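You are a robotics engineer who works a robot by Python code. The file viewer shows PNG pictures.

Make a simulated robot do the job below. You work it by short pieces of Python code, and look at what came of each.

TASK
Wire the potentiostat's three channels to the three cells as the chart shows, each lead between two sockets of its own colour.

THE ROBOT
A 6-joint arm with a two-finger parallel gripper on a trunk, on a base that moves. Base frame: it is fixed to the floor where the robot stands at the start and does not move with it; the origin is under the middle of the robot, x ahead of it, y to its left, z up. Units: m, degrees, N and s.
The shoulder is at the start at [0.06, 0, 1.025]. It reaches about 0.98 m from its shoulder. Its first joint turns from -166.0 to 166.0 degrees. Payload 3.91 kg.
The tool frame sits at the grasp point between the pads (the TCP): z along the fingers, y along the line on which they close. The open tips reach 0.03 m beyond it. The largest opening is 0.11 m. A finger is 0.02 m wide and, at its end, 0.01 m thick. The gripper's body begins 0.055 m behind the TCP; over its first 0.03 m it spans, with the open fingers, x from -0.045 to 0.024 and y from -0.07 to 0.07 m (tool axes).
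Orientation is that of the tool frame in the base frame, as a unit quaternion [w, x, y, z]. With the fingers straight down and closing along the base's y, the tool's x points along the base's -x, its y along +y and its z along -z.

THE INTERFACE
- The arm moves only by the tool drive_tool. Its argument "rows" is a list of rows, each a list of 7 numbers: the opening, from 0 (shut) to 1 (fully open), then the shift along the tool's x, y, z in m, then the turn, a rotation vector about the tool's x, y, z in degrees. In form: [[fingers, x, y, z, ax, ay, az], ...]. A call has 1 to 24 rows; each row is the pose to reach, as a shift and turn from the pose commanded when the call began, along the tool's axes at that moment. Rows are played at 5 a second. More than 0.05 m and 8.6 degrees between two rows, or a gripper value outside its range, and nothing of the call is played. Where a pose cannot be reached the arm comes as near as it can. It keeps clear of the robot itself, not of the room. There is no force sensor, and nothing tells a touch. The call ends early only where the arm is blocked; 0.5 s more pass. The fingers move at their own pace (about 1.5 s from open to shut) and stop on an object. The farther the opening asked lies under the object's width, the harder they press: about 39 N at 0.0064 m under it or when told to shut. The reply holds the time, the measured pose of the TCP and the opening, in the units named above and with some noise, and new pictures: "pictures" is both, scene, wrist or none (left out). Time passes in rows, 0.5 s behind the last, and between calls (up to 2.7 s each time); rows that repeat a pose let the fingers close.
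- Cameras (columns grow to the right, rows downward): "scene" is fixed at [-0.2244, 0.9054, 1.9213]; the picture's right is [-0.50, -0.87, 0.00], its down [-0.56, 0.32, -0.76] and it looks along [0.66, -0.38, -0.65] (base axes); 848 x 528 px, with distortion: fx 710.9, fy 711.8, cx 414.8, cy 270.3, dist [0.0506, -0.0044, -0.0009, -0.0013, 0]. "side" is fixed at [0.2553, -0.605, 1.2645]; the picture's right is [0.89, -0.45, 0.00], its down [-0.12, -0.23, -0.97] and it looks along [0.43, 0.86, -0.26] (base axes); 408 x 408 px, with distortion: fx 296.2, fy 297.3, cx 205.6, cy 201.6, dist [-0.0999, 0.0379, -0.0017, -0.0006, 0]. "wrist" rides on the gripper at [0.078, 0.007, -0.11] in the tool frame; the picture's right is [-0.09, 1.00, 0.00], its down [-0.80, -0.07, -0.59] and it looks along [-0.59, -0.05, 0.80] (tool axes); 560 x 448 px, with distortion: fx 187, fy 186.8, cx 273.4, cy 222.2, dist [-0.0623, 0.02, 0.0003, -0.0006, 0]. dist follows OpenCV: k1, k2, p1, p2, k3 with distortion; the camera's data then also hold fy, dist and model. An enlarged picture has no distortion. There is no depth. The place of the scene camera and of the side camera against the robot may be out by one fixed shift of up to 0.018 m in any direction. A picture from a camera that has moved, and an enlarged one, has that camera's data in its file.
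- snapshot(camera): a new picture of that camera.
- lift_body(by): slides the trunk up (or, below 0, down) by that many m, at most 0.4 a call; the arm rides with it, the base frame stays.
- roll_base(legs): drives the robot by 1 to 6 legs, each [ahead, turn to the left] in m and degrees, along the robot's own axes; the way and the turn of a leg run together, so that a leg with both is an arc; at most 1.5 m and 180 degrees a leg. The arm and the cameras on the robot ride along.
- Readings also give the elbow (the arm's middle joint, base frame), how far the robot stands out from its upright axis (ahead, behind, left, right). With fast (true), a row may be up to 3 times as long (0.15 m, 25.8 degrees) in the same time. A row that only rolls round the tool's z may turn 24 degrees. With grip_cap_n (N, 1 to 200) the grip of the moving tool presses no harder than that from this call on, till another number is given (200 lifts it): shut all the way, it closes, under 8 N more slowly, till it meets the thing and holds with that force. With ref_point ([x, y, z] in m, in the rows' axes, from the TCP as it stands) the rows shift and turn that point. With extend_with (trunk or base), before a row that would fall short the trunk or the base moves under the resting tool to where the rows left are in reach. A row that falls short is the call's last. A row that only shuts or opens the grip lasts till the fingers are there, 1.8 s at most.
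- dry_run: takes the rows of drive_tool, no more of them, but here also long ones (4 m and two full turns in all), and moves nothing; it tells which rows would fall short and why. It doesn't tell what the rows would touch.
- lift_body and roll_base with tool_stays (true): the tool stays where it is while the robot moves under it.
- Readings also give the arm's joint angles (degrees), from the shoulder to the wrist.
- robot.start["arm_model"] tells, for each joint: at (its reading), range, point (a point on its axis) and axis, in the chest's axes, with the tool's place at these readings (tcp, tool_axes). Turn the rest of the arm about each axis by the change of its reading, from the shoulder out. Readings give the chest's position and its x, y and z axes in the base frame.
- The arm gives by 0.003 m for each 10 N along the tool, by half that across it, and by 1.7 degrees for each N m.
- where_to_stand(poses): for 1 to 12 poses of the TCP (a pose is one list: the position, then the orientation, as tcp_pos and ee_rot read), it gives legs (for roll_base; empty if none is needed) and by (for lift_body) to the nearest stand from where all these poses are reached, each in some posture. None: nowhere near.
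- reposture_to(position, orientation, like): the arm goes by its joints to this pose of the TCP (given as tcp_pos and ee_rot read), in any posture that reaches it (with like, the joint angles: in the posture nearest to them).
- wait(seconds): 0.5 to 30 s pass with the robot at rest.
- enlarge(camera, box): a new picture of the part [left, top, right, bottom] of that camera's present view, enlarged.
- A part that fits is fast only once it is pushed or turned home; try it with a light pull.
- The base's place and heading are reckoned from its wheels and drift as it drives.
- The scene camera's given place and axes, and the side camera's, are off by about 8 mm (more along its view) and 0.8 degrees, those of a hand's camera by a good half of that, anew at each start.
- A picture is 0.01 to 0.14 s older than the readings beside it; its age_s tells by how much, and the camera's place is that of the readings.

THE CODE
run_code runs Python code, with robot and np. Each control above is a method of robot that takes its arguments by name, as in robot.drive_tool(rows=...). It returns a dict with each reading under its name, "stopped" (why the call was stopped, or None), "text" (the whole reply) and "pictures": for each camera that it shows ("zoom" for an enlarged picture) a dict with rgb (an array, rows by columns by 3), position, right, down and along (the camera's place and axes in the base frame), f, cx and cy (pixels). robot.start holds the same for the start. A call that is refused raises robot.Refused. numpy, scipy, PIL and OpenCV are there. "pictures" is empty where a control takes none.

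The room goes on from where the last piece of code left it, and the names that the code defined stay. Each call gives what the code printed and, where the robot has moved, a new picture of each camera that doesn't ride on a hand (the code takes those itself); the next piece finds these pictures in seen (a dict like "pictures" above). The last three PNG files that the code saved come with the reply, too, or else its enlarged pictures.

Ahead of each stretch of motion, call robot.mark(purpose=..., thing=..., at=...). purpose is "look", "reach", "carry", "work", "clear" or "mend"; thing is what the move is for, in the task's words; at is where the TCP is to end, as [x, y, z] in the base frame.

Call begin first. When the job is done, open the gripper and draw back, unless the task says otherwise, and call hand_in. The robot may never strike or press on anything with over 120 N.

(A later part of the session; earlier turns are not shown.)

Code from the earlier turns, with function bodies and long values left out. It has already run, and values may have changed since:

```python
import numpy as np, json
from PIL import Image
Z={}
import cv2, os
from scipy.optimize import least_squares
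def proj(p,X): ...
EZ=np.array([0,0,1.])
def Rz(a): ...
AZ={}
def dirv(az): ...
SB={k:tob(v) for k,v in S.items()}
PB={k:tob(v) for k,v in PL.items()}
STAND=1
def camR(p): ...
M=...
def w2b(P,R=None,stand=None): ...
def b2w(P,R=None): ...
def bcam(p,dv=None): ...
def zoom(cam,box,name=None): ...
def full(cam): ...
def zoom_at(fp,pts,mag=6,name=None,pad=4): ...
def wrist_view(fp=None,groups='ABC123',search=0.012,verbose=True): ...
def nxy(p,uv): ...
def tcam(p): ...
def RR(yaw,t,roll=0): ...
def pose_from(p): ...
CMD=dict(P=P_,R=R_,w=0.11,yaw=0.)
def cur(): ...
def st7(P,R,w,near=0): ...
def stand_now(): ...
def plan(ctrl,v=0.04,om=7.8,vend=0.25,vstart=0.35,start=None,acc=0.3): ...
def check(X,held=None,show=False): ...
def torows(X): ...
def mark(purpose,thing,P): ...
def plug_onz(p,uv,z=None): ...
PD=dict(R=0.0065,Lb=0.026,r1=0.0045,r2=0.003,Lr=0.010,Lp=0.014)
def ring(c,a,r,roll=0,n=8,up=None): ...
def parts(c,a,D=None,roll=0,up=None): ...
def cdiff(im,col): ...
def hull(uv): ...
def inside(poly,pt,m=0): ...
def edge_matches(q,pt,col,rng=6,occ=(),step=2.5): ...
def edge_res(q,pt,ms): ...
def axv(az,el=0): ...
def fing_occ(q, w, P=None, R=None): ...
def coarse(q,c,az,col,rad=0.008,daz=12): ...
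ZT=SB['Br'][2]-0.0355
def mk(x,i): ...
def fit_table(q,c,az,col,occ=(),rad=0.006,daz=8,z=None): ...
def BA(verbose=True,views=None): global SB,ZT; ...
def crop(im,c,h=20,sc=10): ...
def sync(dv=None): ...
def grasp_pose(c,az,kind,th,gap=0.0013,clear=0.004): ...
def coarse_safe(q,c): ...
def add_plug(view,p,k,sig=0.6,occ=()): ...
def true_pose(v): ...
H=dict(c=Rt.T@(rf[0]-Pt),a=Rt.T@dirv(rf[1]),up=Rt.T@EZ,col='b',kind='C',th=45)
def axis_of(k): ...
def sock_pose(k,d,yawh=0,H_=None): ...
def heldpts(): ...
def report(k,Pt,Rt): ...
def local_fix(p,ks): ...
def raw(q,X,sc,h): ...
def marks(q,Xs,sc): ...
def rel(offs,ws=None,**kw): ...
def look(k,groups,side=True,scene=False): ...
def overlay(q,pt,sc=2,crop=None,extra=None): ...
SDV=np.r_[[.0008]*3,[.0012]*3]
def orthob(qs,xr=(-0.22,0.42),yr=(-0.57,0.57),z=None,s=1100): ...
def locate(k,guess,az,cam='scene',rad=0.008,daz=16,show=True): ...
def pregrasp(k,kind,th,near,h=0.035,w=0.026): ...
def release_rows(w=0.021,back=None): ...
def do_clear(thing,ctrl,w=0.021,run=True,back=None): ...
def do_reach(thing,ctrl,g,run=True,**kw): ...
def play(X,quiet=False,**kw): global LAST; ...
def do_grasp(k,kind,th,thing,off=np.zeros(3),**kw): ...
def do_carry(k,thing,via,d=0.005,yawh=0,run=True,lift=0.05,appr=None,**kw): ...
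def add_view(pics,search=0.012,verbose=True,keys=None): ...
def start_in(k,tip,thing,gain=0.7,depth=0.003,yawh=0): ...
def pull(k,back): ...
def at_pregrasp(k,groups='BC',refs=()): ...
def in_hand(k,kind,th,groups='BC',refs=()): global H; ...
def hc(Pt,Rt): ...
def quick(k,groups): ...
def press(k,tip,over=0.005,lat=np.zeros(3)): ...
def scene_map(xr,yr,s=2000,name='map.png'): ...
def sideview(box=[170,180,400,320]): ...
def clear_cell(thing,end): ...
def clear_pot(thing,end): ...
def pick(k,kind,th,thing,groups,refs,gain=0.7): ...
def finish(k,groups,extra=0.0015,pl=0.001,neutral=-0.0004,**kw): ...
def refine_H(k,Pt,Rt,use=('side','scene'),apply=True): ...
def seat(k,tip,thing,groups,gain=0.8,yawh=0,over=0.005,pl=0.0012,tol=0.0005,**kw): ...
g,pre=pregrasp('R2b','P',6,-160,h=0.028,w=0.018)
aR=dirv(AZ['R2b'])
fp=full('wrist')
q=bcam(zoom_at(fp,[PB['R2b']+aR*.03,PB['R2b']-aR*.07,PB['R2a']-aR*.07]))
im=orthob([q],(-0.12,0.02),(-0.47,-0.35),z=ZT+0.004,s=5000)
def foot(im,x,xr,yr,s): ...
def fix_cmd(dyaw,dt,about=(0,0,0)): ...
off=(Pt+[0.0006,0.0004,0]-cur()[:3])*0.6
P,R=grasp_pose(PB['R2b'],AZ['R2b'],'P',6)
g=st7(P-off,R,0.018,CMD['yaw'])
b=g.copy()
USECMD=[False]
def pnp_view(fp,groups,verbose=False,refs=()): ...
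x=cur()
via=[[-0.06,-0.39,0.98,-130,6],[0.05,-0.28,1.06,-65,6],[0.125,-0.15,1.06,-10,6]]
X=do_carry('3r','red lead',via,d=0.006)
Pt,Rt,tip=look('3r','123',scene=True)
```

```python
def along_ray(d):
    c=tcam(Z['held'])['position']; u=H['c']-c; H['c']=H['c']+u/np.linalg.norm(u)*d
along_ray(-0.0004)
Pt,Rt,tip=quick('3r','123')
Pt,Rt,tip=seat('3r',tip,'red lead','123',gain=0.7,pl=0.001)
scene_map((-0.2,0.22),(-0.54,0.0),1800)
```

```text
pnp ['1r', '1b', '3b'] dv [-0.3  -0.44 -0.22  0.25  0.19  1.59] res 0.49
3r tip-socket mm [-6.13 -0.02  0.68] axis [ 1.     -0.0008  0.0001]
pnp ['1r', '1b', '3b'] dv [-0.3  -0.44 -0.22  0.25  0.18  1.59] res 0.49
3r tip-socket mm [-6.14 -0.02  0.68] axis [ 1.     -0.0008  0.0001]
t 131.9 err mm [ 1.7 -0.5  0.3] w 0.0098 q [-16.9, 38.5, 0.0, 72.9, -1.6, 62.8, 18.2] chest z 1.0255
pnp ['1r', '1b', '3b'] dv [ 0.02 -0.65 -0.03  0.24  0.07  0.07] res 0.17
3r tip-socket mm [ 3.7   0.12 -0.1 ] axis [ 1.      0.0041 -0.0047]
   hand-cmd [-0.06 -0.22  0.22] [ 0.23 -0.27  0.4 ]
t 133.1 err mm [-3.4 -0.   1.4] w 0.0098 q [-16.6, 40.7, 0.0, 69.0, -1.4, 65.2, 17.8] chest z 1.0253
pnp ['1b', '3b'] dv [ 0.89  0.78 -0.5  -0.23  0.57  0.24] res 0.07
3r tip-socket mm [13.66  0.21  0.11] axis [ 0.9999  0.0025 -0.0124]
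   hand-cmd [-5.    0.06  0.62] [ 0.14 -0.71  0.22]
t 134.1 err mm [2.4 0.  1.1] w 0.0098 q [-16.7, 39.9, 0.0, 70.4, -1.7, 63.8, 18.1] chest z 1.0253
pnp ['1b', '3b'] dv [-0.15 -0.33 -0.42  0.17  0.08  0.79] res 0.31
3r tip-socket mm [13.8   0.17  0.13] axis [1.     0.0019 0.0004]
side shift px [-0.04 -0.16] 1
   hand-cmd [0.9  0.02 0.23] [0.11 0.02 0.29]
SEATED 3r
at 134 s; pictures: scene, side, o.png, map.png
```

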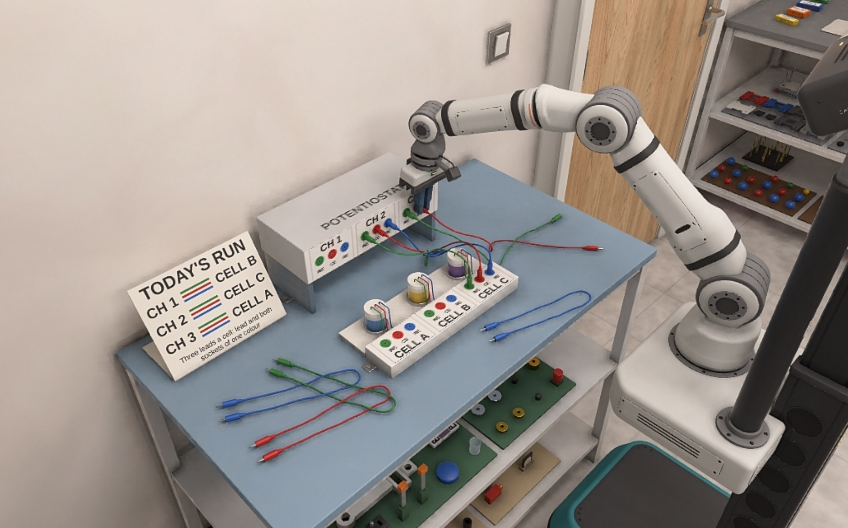

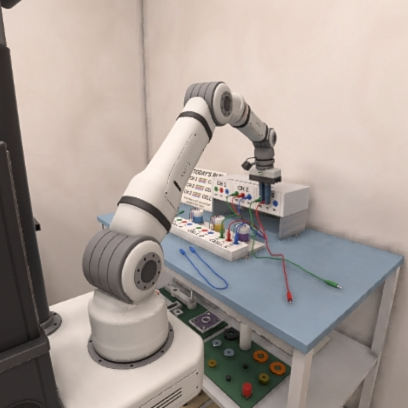

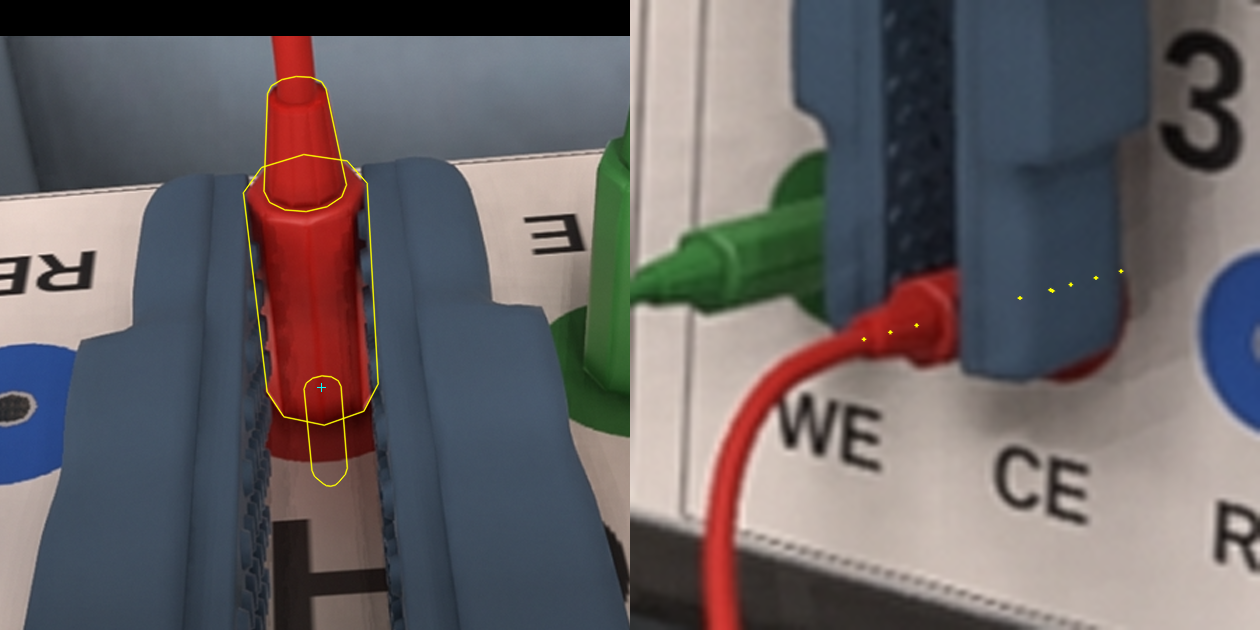

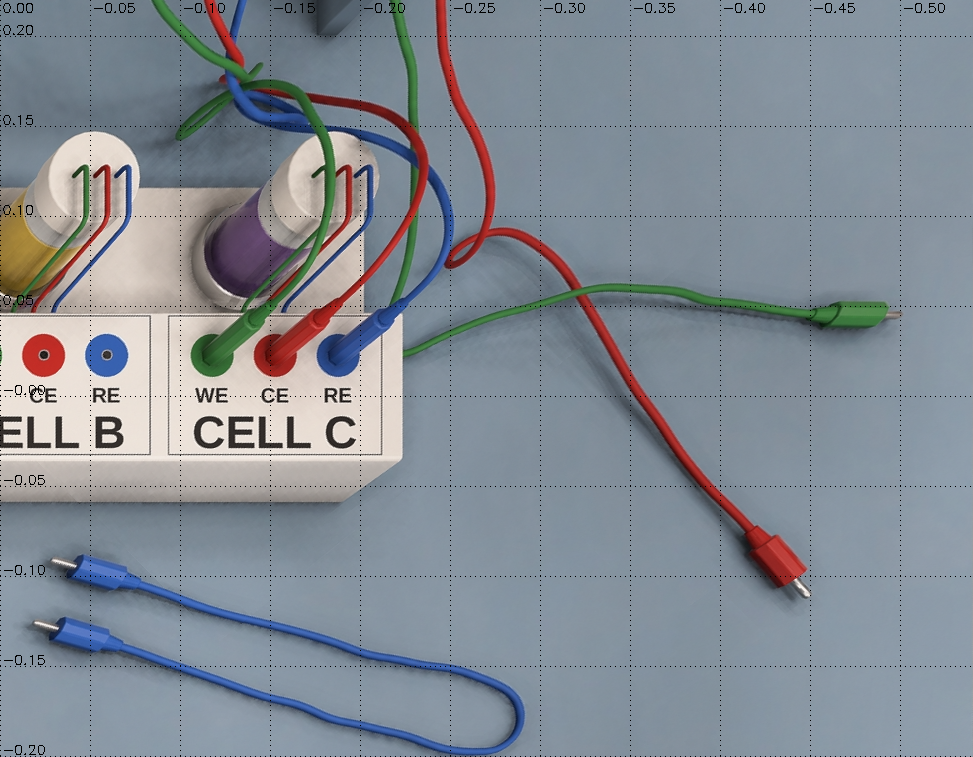

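```python
TS=0.0002
def plane_pts(face,A,B):
    return np.stack([A,B,np.full_like(A,SB['Br'][2])],-1) if face=='c' else np.stack([np.full_like(A,SB['2r'][0]),B,A],-1)
def rect(q,face,A,B):
    W=plane_pts(face,A,B); uv=proj(q,W.reshape(-1,3)).reshape(A.shape+(2,)).astype(np.float32); h,w=q['rgb'].shape[:2]
    ok=(uv[...,0]>=1)&(uv[...,0]<w-2)&(uv[...,1]>=1)&(uv[...,1]<h-2)&((W-q['position'])@q['along']>0.02)
    if 'gray' not in q: q['gray']=q['rgb'].astype(np.float32).mean(2)
    return cv2.remap(q['gray'],uv[...,0],uv[...,1],cv2.INTER_LINEAR),ok
FEAT=[]; zc=SB['Br'][2]; zp_=SB['2r'][2]; tex={}
for face,pics,ar in (('p',[Z['pot'],Z['pot6']],(zp_-0.04,zp_+0.042)),('c',[Z['cells'],Z['cellAB6'],Z['cellBC6']],(-0.054,0.02))):
    A,B=np.meshgrid(np.arange(*ar,TS),np.arange(-0.192,0.192,TS),indexing='ij'); T=np.zeros(A.shape,np.float32)
    for p in pics:
        p['stand']=0; im,ok=rect(local_fix(p,list(SB)),face,A,B); T[ok]=im[ok]
    tex[face]=T; m=np.ones(A.shape,np.uint8); m[:40]=0;m[-40:]=0;m[:,:40]=0;m[:,-40:]=0
    for k in SB:
        if (k[0] in 'ABC')==(face=='c'): m[(np.abs(A-(SB[k][0] if face=='c' else SB[k][2]))<0.0175)&(np.abs(B-SB[k][1])<0.019)]=0
    resp=cv2.cornerMinEigenVal(cv2.GaussianBlur(T,(0,0),2),45)*m
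    for n in range(40):
        i,j=np.unravel_index(resp.argmax(),resp.shape)
        if n==0: top=resp[i,j]
        if resp[i,j]<top*0.2: break
        FEAT.append((face,A[i,j],B[i,j],T[i-30:i+31,j-30:j+31].copy())); resp[max(i-60,0):i+60,max(j-70,0):j+70]=0
print(len(FEAT))
def tex_meas(p,sr=0.004):
    q=bcam(p); out={}; n=int(sr/TS); g_=np.arange(-30-n,31+n)*TS; h,w=p['rgb'].shape[:2]
    for i,(face,a,b,T) in enumerate(FEAT):
        c=plane_pts(face,np.array(a),np.array(b)); d=c-q['position']; nrm=EZ if face=='c' else np.array([-1.,0,0])
        if d@q['along']<0.04 or -d@nrm/np.linalg.norm(d)<0.22: continue
        uv=proj(q,c)
        if not(10<uv[0]<w-10 and 10<uv[1]<h-10): continue
        A,B=np.meshgrid(a+g_,b+g_,indexing='ij'); im,ok=rect(q,face,A,B)
        if not ok[n:-n,n:-n].all(): continue
        sc=cv2.matchTemplate(cv2.GaussianBlur(im,(0,0),1.5),T,cv2.TM_CCOEFF_NORMED); r,s=np.unravel_index(sc.argmax(),sc.shape)
        if sc[r,s]<0.93 or not(0<r<2*n and 0<s<2*n): continue
        pk=lambda l,m_,h_:0.5*(l-h_)/(l-2*m_+h_)
        da=(r-n+pk(*sc[r-1:r+2,s]))*TS; db=(s-n+pk(*sc[r,s-1:s+2]))*TS
        out['f%d'%i]=dict(W=c,xy=nxy(p,proj(q,plane_pts(face,np.array(a+da),np.array(b+db)))),sig=0.5/p['f'])
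    return out
def wrist_pics(fp,groups):
    q=bcam(fp); pics=[]
    for a in groups:
        face='c' if a in 'ABC' else 'p'; s=SB[a+'r']; a0=s[0] if face=='c' else s[2]
        A,B=np.meshgrid(a0+np.linspace(-0.045 if face=='c' else -0.035,0.018 if face=='c' else 0.04,5),s[1]+np.linspace(-.056,.056,7))
        pts=plane_pts(face,A,B).reshape(-1,3); d=pts-q['position']; pts=pts[(d@q['along'])/np.linalg.norm(d,axis=1)>0.5]
        if len(pts)<6 or -(s-q['position'])@(EZ if face=='c' else np.array([-1.,0,0]))<0.015: continue
        uv=proj(q,pts); ok=(uv[:,0]>0)&(uv[:,0]<560)&(uv[:,1]>0)&(uv[:,1]<285)
        if ok.sum()>=5: pics.append(zoom_at(fp,pts[ok],pad=2))
    return pics
def pnp_view(fp,groups,verbose=False,refs=()):
    pics=wrist_pics(fp,groups); tm={}
    v=add_view(pics,0.006,verbose) if pics else dict(cam='wrist',stand=STAND,pos=np.array(fp['position']),R=camR(fp),ms={},dv=np.zeros(6))
    for p in pics:
        for k,m in tex_meas(p).items():
            if k not in tm or m['sig']<tm[k]['sig']: tm[k]=m
    ks=list(v['ms']); W=[SB[k] for k in ks]; xy=[v['ms'][k]['xy'] for k in ks]; sg=[v['ms'][k]['sig'] for k in ks]; sw=[0.00004]*len(ks); names=list(ks)
    for k,m in tm.items(): ks.append(k);W.append(m['W']);xy.append(m['xy']);sg.append(m['sig']);sw.append(0.00012)
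    qf=bcam(fp)
    for k in refs:
        if (PB[k]-qf['position'])@qf['along']<0.05: continue
        uv=proj(qf,PB[k])
        if not(15<uv[0]<545 and 15<uv[1]<300): continue
        p=zoom_at(fp,[PB[k]+dirv(AZ[k])*.02,PB[k]-dirv(AZ[k])*.03],pad=12); q=bcam(p); P_,R_=w2b(*pose_from(fp))
        try: r=fit_table(q,PB[k],AZ[k],k[0].lower(),occ=fing_occ(q,max(CMD['w'],.0105),P_,R_),rad=0.003,daz=0)
        except Exception: r=None
        if r is None or r[2]<40 or r[3]>1.3: continue
        ks.append(k);names.append(k);W.append(PB[k]);xy.append(nxy(p,proj(q,r[0])));sg.append(0.7/p['f']);sw.append(0.00025)
    p=dict(cam='wrist',stand=v['stand'],position=v['pos'],right=v['R'][:,0],down=v['R'][:,1],along=v['R'][:,2]); W,xy,sg,sw=map(np.array,(W,xy,sg,sw)); x0=cur()
    def f(dv):
        r=[dv/SDV]
        if ks: q=bcam(p,dv); c=(W-q['position'])@camR(q); r.insert(0,((c[:,:2]/c[:,2:]-xy)/np.hypot(sg,sw/c[:,2])[:,None]).ravel())
        if refs and USECMD[0]: r.append((true_pose(dict(v,dv=dv))[0]-x0[:3])/np.array([.0012,.0012,.0007]))
        return np.concatenate(r)
    s=least_squares(f,np.zeros(6),x_scale=1e-3,loss='soft_l1',f_scale=2); v['dv']=s.x
    print('pnp',names,'+%d'%len(tm),'dv',(s.x*1e3).round(2),'res %.2f %.2f'%((np.abs(s.fun[:2*len(ks)]).max(),s.fun[:2*len(ks)].std()) if ks else (0,0)))
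    return (*true_pose(v),v)
Pt,Rt,tip=quick('3r','123')
im=np.vstack([tex['p'],tex['c']])[::-1,::-1]; Image.fromarray(im.astype(np.uint8)).resize((1200,int(1200*im.shape[0]/im.shape[1]))).save('o.png')
locate('G2b',(0.045,-0.478),-90,rad=0.005,daz=8); locate('R2a',(-0.092,-0.432),-140,rad=0.005,daz=8,show=False)
```

```text
scene shift px [-0.14 -0.07] 9
scene shift px [-0.01 -0.  ] 9
scene shift px [-0.2  -0.19] 13
scene shift px [ 0.   -0.02] 7
scene shift px [0.06 0.08] 6
43
pnp ['1b', '3b'] +8 dv [-0.25 -0.14 -0.32  1.12  0.57  0.63] res 0.70 0.39
3r tip-socket mm [13.88  0.16  0.08] axis [ 1.      0.0023 -0.0006]
G2b scene (array([ 0.0456, -0.4739,  0.8546]), np.float64(-89.85725207047203), 53, 0.41121621399153774)
R2a scene (array([-0.0917, -0.4319,  0.8546]), np.float64(-139.7153563780097), 72, 0.11411595983012957)
at 134 s; pictures: o.png, loc.png
```

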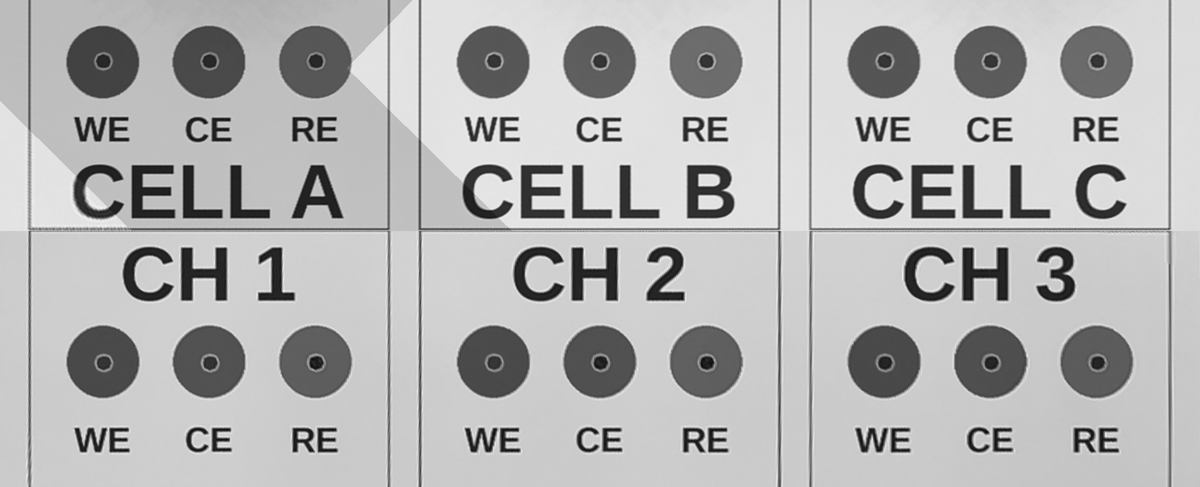

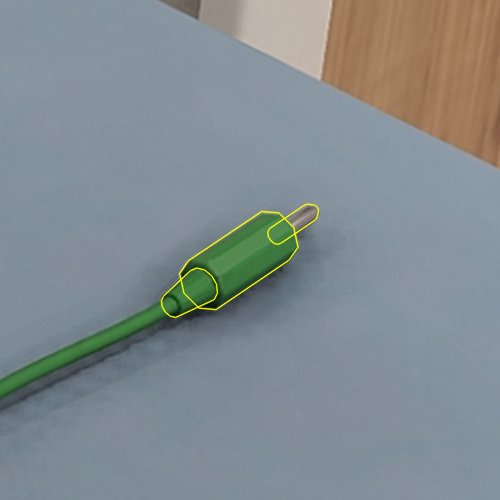

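```python
def locate3d(k,use=('scene','side')):
    col=k[0].lower(); qs=[bcam(zoom_at(full(c),[PB[k]])) for c in use]
    g=lambda x:parts(x[:3],axv(x[3]*1e3,x[4]*1e3)); x=np.r_[PB[k],AZ[k]*1e-3,0]
    for rng in (5,3,3):
        MS=[edge_matches(q,g(x),col,rng,step=2) for q in qs]
        s=least_squares(lambda x:np.concatenate([edge_res(q,g(x),m) for q,m in zip(qs,MS)]),x,loss='soft_l1',x_scale=1e-3); x=s.x
    print(k,'3d',((x[:3]-PB[k])*1e3).round(2),'az %.1f pitch %.1f'%(x[3]*1e3,x[4]*1e3),[len(m) for m in MS]); return x
locate3d('G2b'); locate3d('R2a')
g,pre=pregrasp('G2b','C',45,90,h=0.03)
clear_pot('red lead',[0.135,-0.17,1.085,8,2])
do_reach('green lead',[[0.09,-0.32,1.08,40,-15,0,.026],[0.045,-0.46,1.0,80,-38,0,.026],pre+[0,-0.003,.03,0,0,0,0],pre],g,vend=0.15)
Pt,Rt=pick('G2b','C',45,'green lead','',['R2a'])
via=[[0.07,-0.38,1.05,65,-20],[0.09,-0.18,1.2,25,10],[0.07,0.06,1.17,5,30],[0.0,0.155,1.06,0,43]]
X=do_carry('Ag','green lead',via,d=0.005,yawh=0,run=False,v=0.046)
```

```text
G2b 3d [-0.23  0.24  0.17] az -89.3 pitch -1.1 [66, 79]
R2a 3d [ 0.24 -0.25 -0.21] az -139.5 pitch 0.1 [92, 53]
rows 6 maxstep [1. 3. 0. 1. 1. 3. 4.] min|q6| 64.0 maxq4 75.0 end [-14.  30.   0.  75.  -0.  73.   7.]
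{'fing': (0.0027, '3r', 1), 'body': (0.0393, 'pot', 0), 'arm': (0.1255, 'pot', 0)}
t 136.2 err mm [ 1.4 -1.1  0.3] w 0.0288 q [-13.4, 30.8, 0.0, 74.2, -0.3, 73.1, 6.1] chest z 1.0253
rows 15 maxstep [2. 2. 0. 5. 8. 5. 9.] min|q6| 55.0 maxq4 110.0 end [ -1.  34.   0. 110. -59.  55. -44.]
{'fing': (0.0313, 'table', 14), 'body': (0.0667, 'table', 14), 'arm': (0.129, 'pot', 14)}
t 139.6 err mm [ 0.9 -1.  -0.9] w 0.026 q [-0.5, 34.5, 0.0, 110.4, -59.4, 55.4, -44.1] chest z 1.0252
pnp ['R2a'] +0 dv [-0.14 -0.08 -0.09  0.01  0.02  0.01] res 0.07 0.02
G2b (array([ 0.0457, -0.4738,  0.8546]), np.float64(-90.82624271852478), 172, 0.30000407210074764) shift [0.  0.1 0. ]
hand-cmd [-0.66  0.35 -0.  ] [-0.22 -0.2  -0.21]
t 141.4 err mm [ 0.1 -0.7  0.3] w 0.0101 q [-0.4, 38.0, 0.0, 109.8, -60.8, 53.9, -40.7] chest z 1.0252
pnp ['R2a'] +0 dv [ 1.03 -0.46 -1.13  0.12  0.6  -0.22] res 0.42 0.33
hand-cmd [-0.26 -0.32 -0.01] [ 0.08  0.17 -0.43]
(array([ 0.0461, -0.4742,  0.8546]), np.float64(-90.71721245614225), 73, 0.3798643302839747) shift [ 0.46 -0.43  0.  ]
H [-2.9  -0.05 30.36] [0.7092 0.     0.705 ] ay -0.0006
rows 25 maxstep [ 5.  3.  0.  5. 10.  5. 13.] min|q6| 41.0 maxq4 110.0 end [-58.  38.   0.  98. -69.  41. 113.]
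{'fing': (0.0168, 'table', 0), 'body': (0.0527, 'table', 0), 'arm': (0.123, 'pot', 1), 'held': (0.005, 'block', 24)}
at 141 s; pictures: scene, side, w.png, o.png
```

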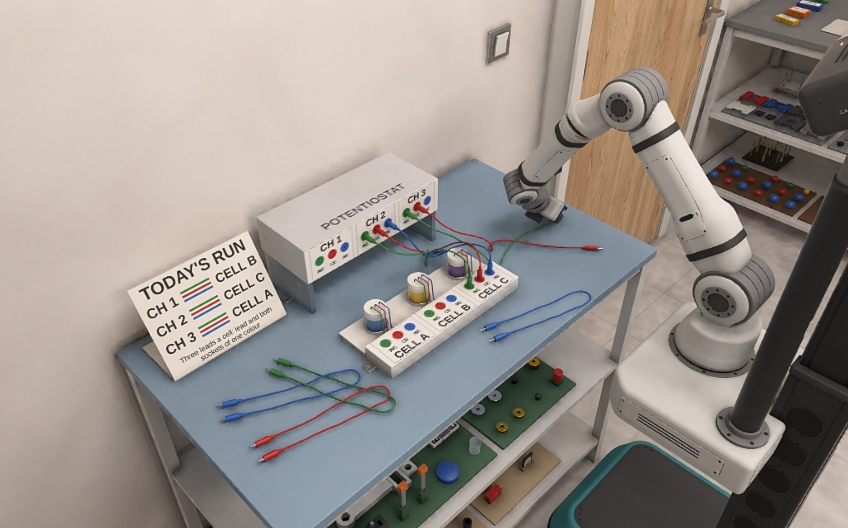

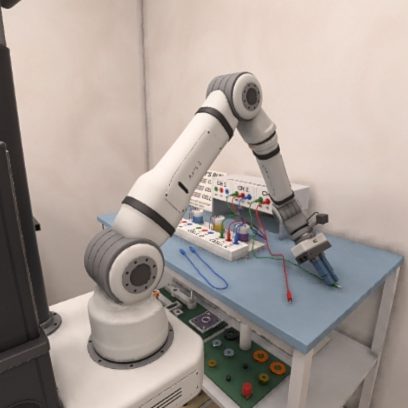

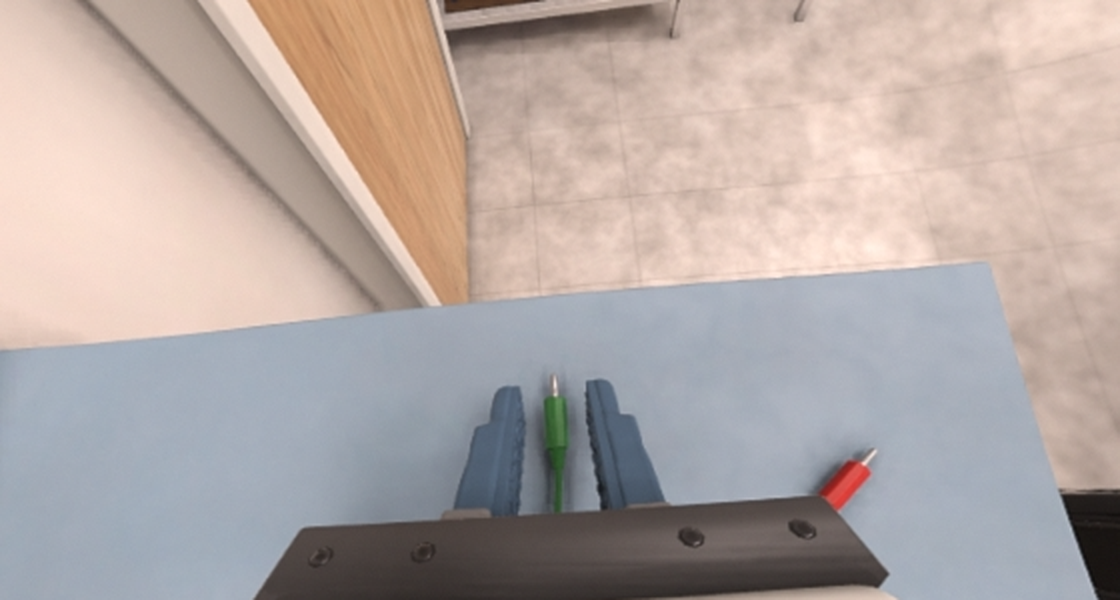

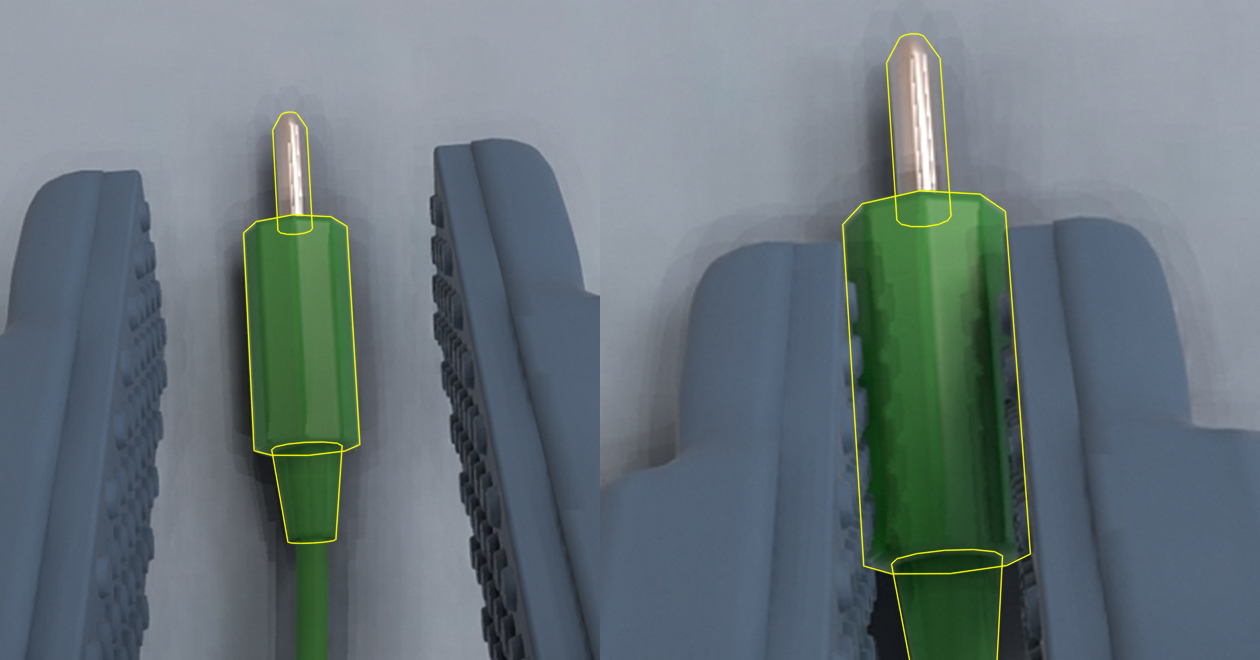

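```python
mark('carry','green lead',sock_pose('Ag',-PD['Lp'],0)[0])
i=int(np.argmax(X[:,1]>-0.02)); print(i,X[i]); play(X[:i+1]); XR=X[i+1:]
sideview([150,120,380,290]); zoom('scene',[330,150,570,340],'o2')
```

```text
15 [ 0.0668  0.0141  1.1647  9.1579 26.7435  0.      0.    ]
t 145.2 err mm [ 0.8  1.7 -1.5] w 0.0101 q [-35.8, 19.5, 0.0, 82.9, -14.7, 54.3, 33.7] chest z 1.0252
at 146 s; pictures: scene, side, side.png, o2.png
```

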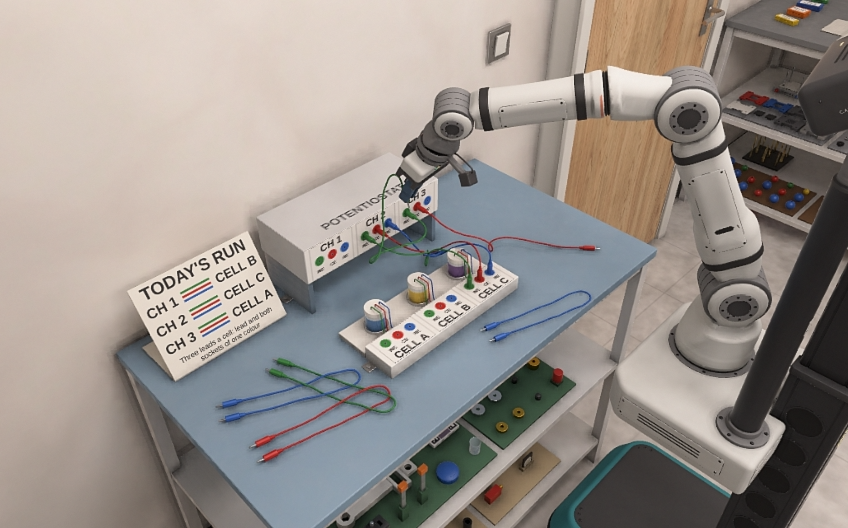

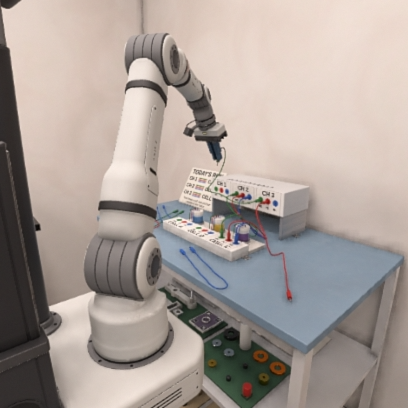

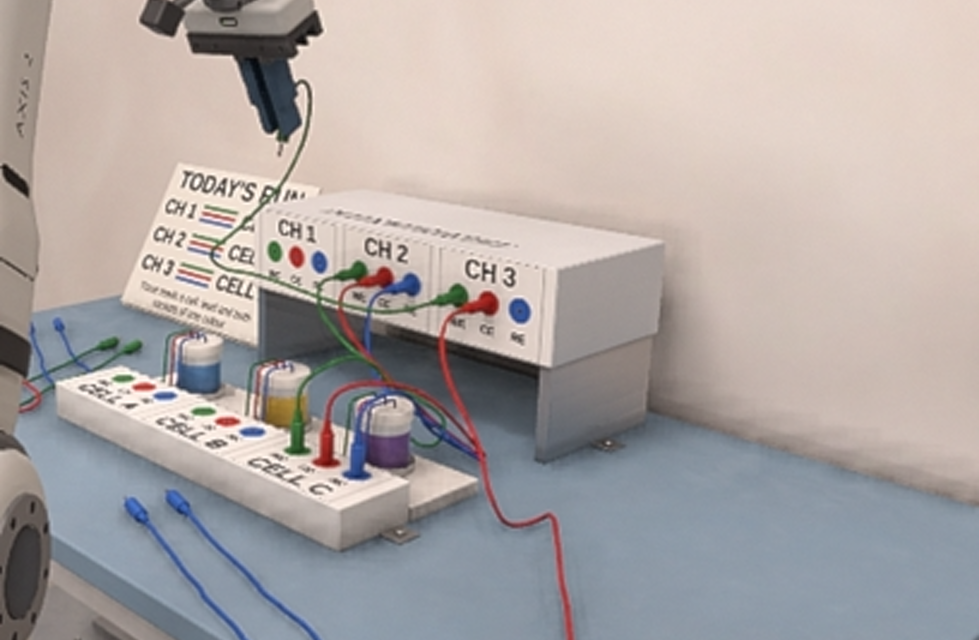

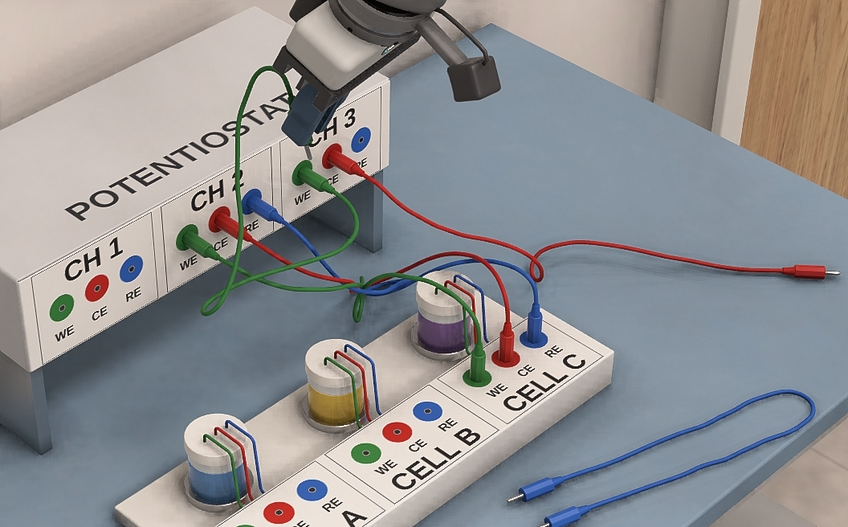

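```python
hov=XR[-1]
X=plan([XR[2],XR[4],hov+[0,0,.03,0,0,0,0],hov],v=0.046,vend=0.12); check(X,heldpts()); play(X)
Pt,Rt,tip=look('Ag','AB12',scene=True); hc(Pt,Rt); zoom('scene',[300,170,540,380],'o2')
```

```text
rows 10 maxstep [ 4.  3.  0.  2.  9.  3. 13.] min|q6| 41.0 maxq4 98.0 end [-58.  38.   0.  98. -69.  41. 113.]
{'fing': (0.0193, 'cell0.1', 8), 'body': (0.0765, 'block', 9), 'arm': (0.1608, 'block', 9), 'held': (0.005, 'block', 9)}
t 149.0 err mm [1.6 1.2 0.1] w 0.0101 q [-58.2, 37.6, 0.0, 97.9, -68.9, 40.4, 113.1] chest z 1.0251
pnp ['Ag', 'Ar', 'Ab', 'Bg', 'Br', 'Bb'] +15 dv [-0.58  0.04 -0.53 -0.57 -0.83 -0.25] res 0.46 0.17
Ag tip-socket mm [0.25 1.28 4.36] axis [-0.0027  0.0065 -1.    ]
side shift px [0.54 0.3 ] 3
   hand-cmd [ 0.38  1.05 -0.58] [-0.16 -0.16  0.37]
at 149 s; pictures: scene, side, o.png, o2.png
```

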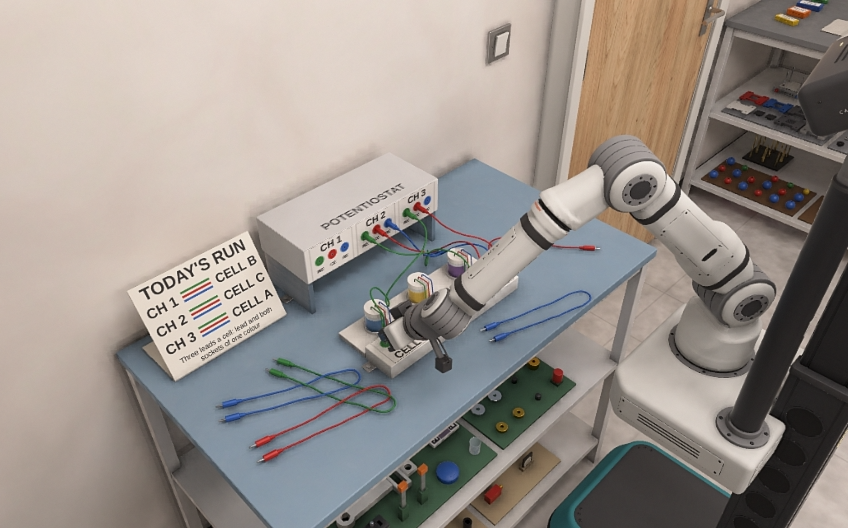

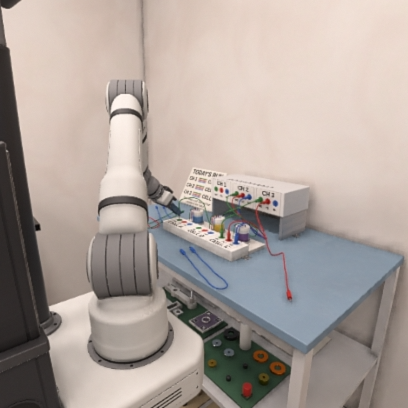

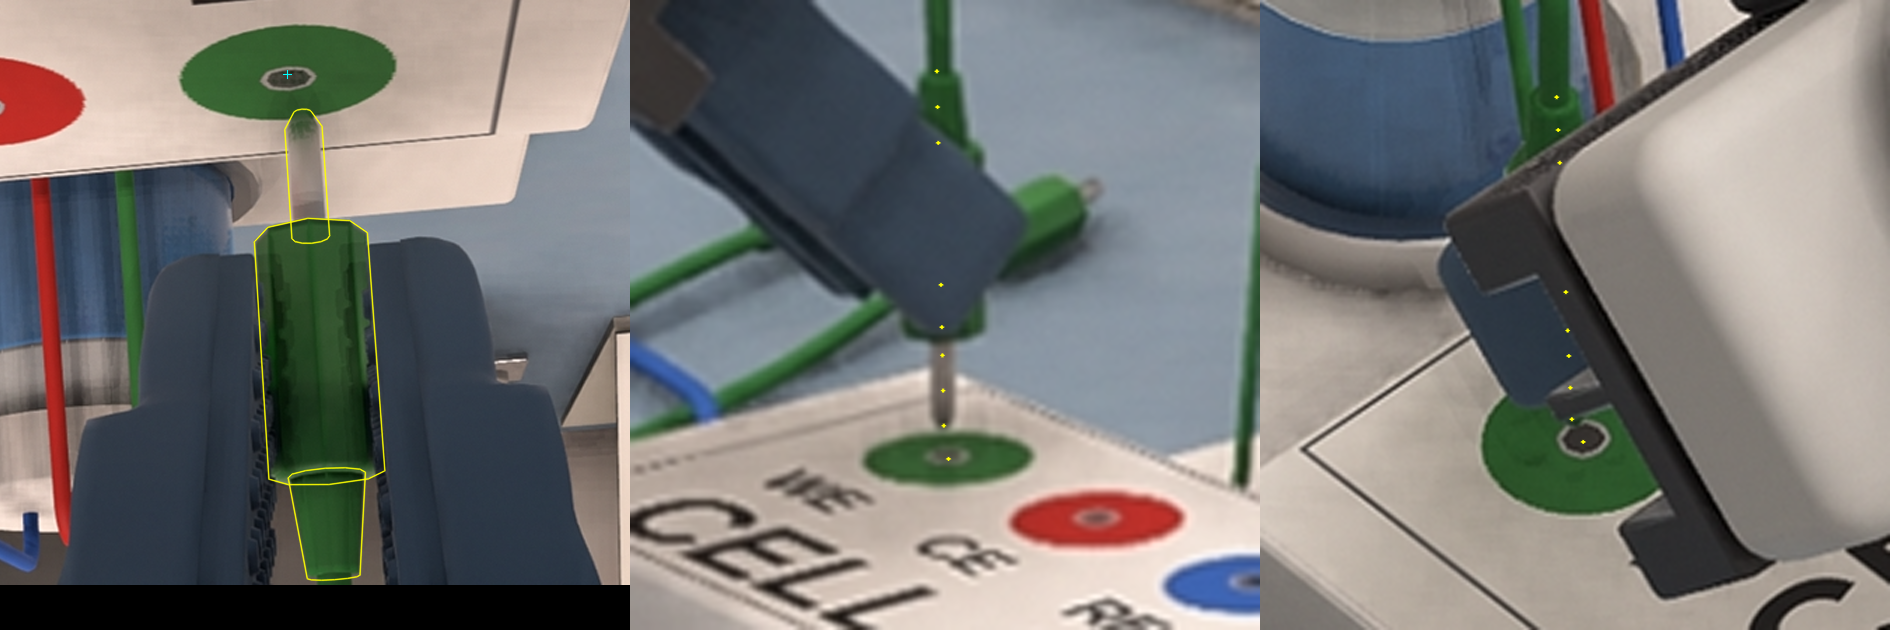

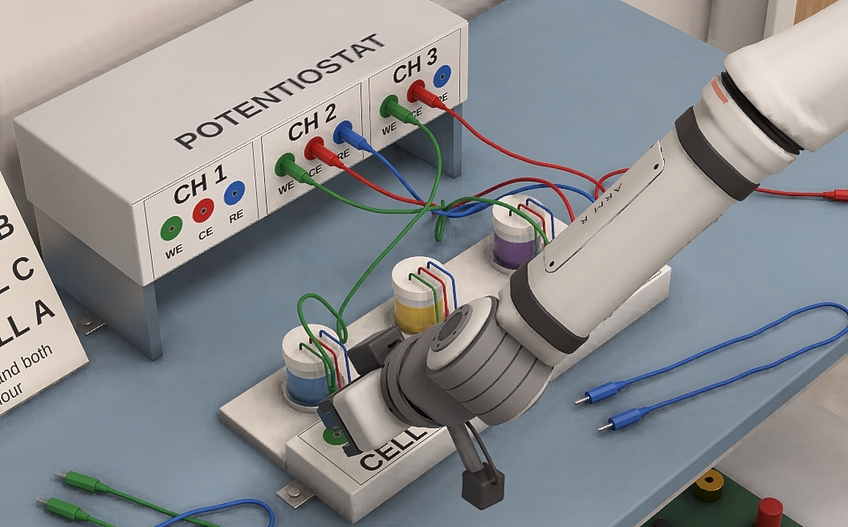

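```python
Pt,Rt,tip=seat('Ag',tip,'green lead','AB',gain=0.8,yawh=0,pl=0.0015)
locate('R2a',PB['R2a'],AZ['R2a'],rad=0.008,daz=12,show=False)
```

```text
pnp ['Ag', 'Ar', 'Ab', 'Bg', 'Br', 'Bb'] +15 dv [-0.58  0.04 -0.54 -0.58 -0.81 -0.25] res 0.42 0.17
Ag tip-socket mm [0.25 1.28 4.36] axis [-0.0027  0.0065 -1.    ]
t 150.2 err mm [0.9 0.7 1. ] w 0.0101 q [-58.3, 38.3, 0.0, 98.4, -70.8, 40.5, 115.1] chest z 1.0252
pnp ['Ag', 'Ar', 'Ab', 'Bg', 'Br', 'Bb'] +15 dv [-0.52 -0.55 -0.37  0.21  0.16  0.51] res 0.60 0.14
Ag tip-socket mm [ 0.14  0.03 -2.79] axis [ 0.007   0.0025 -1.    ]
   hand-cmd [0.02 1.01 0.41] [-0.17  0.4   0.14]
t 151.4 err mm [0.9 1.1 5. ] w 0.0101 q [-58.4, 39.5, 0.0, 98.7, -73.1, 40.3, 117.8] chest z 1.0252
pnp ['Ar', 'Ab', 'Bg', 'Br', 'Bb'] +10 dv [ 0.01 -1.22 -0.71  0.21  0.53 -0.21] res 0.80 0.21
Ag tip-socket mm [  0.18   0.05 -13.7 ] axis [ 0.0158  0.0031 -0.9999]
   hand-cmd [-0.27  1.01  5.29] [-0.14  0.9   0.18]
t 152.1 err mm [ 1.2  1.1 -2. ] w 0.0101 q [-58.3, 39.2, 0.0, 98.7, -72.2, 40.1, 116.8] chest z 1.0249
pnp ['Ag', 'Ar', 'Ab', 'Bg', 'Br', 'Bb'] +12 dv [-0.26  0.65 -0.7  -0.88 -0.8  -0.95] res 0.81 0.29
Ag tip-socket mm [  0.04   0.07 -13.68] axis [ 0.0068  0.0015 -1.    ]
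side shift px [0.54 0.3 ] 3
   hand-cmd [-0.    1.08 -1.76] [-0.08  0.39  0.08]
SEATED Ag
R2a scene (array([-0.086 , -0.4272,  0.8546]), np.float64(-139.41583458644303), 72, 0.13102059783862666)
at 152 s; pictures: scene, side, o.png
```

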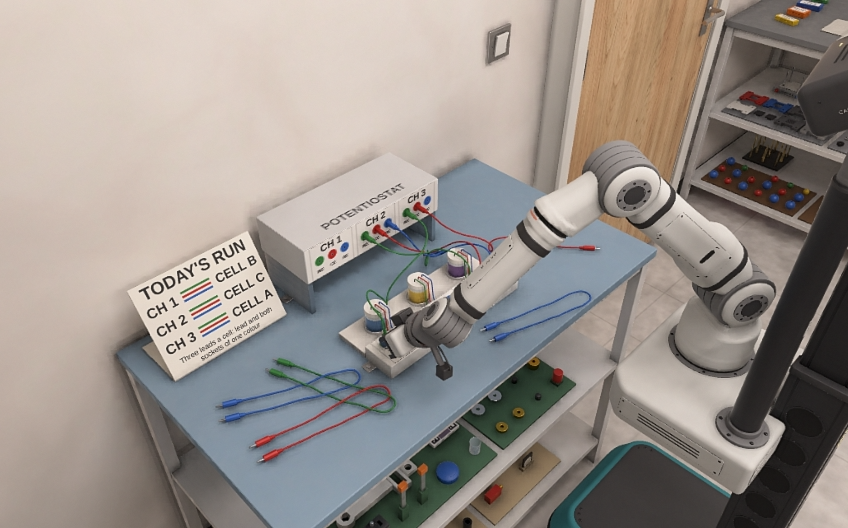

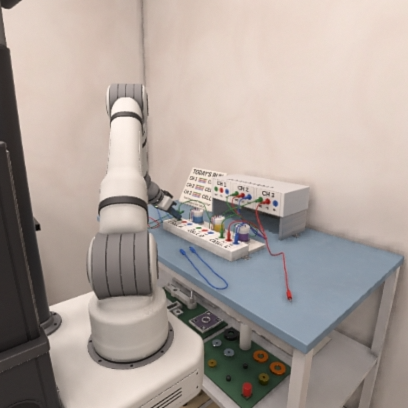

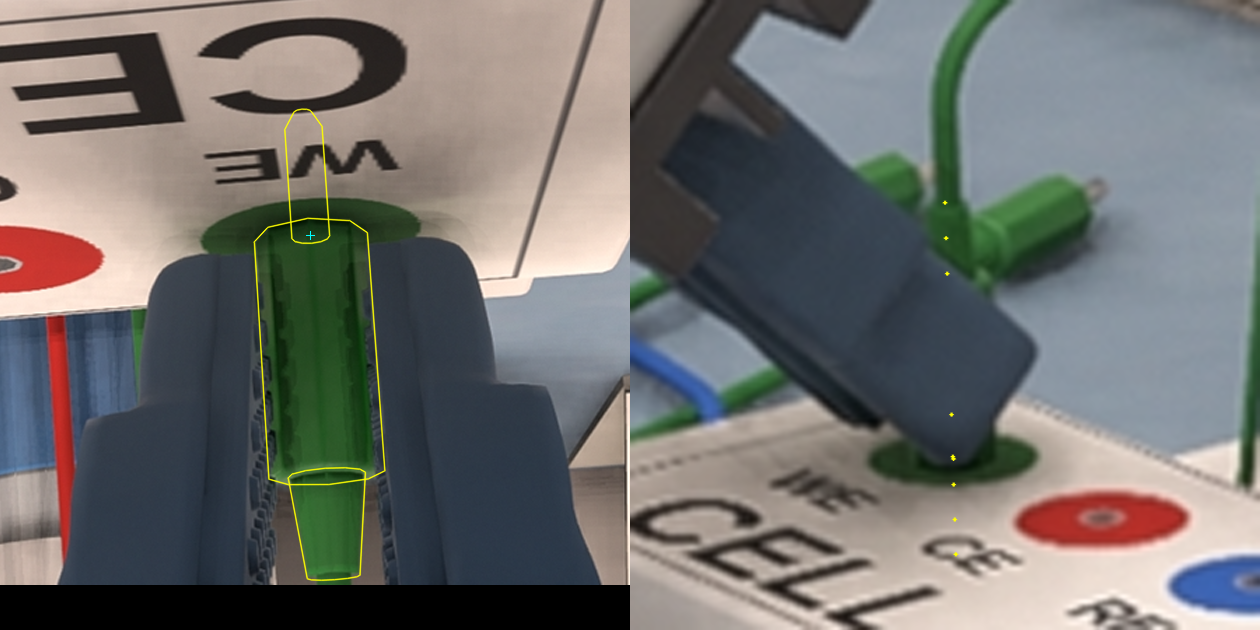

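```python
g,pre=pregrasp('R2a','C',45,40,h=0.03)
clear_cell('green lead',[-0.07,0.13,0.995,2,30])
do_reach('red lead',[[-0.07,-0.08,1.06,15,0,0,.026],[-0.08,-0.38,1.03,35,-35,0,.026],pre+[0,0,.035,0,0,0,0],pre],g,vend=0.15,v=0.046)
Pt,Rt=pick('R2a','C',45,'red lead','',['B2a','B2b'])
via=[[-0.02,-0.36,1.06,30,-22],[0.09,-0.18,1.2,12,8],[0.07,0.03,1.17,2,30],[0.0,0.12,1.06,0,43]]
X=do_carry('Ar','red lead',via,d=0.005,yawh=0,run=False,v=0.049,acc=0.35)
```

```text
rows 6 maxstep [ 1.  4.  0.  1. 10.  1. 10.] min|q6| 40.0 maxq4 101.0 end [-57.  27.   0. 101. -38.  41.  82.]
{'fing': (0.0024, 'Ag', 1), 'body': (0.0606, 'block', 0), 'arm': (0.1463, 'block', 0)}
t 154.3 err mm [ 1.  -0.7  0.5] w 0.0264 q [-56.6, 26.4, 0.0, 100.7, -38.2, 41.4, 81.9] chest z 1.0252
rows 16 maxstep [ 6.  4.  0.  3. 10.  6. 16.] min|q6| 41.0 maxq4 111.0 end [  1.  34.   0. 111. -29.  74. -23.]
{'fing': (0.0313, 'table', 15), 'body': (0.0667, 'table', 15), 'arm': (0.1395, 'table', 15)}
t 157.9 err mm [-0.3 -0.4 -1. ] w 0.0264 q [0.9, 33.8, 0.0, 111.7, -28.3, 73.7, -22.8] chest z 1.0252
pnp [] +0 dv [ 0.21  0.32 -0.65 -0.09  0.07  0.  ] res 0.00 0.00
R2a (array([-0.0863, -0.4287,  0.8546]), np.float64(-139.04260148948873), 186, 0.41526895464824054) shift [-0.3 -1.5  0. ]
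hand-cmd [-0.4  -1.07 -0.43] [-0.1   0.19  0.22]
t 159.6 err mm [ 0.9  0.2 -0.2] w 0.0097 q [0.8, 37.1, 0.0, 111.8, -29.2, 70.6, -21.2] chest z 1.0251
pnp [] +0 dv [ 0.3  -0.26 -0.2   0.08  0.09 -0.  ] res 0.00 0.00
hand-cmd [ 0.88 -0.23 -0.17] [-0.01  0.13  0.12]
(array([-0.0852, -0.4281,  0.8546]), np.float64(-139.046532353462), 65, 0.5283930971017988) shift [1.14 0.58 0.  ]
H [-2.95  0.   30.54] [0.7087 0.     0.7055] ay -0.0001
rows 22 maxstep [ 6.  5.  0.  4. 10.  5. 13.] min|q6| 38.0 maxq4 112.0 end [-56.  35.   0. 104. -73.  38. 117.]
{'fing': (0.0153, 'cell0.1', 20), 'body': (0.0537, 'table', 0), 'arm': (0.127, 'table', 0), 'held': (0.005, 'block', 21)}
at 160 s; pictures: scene, side, w.png, o.png
```

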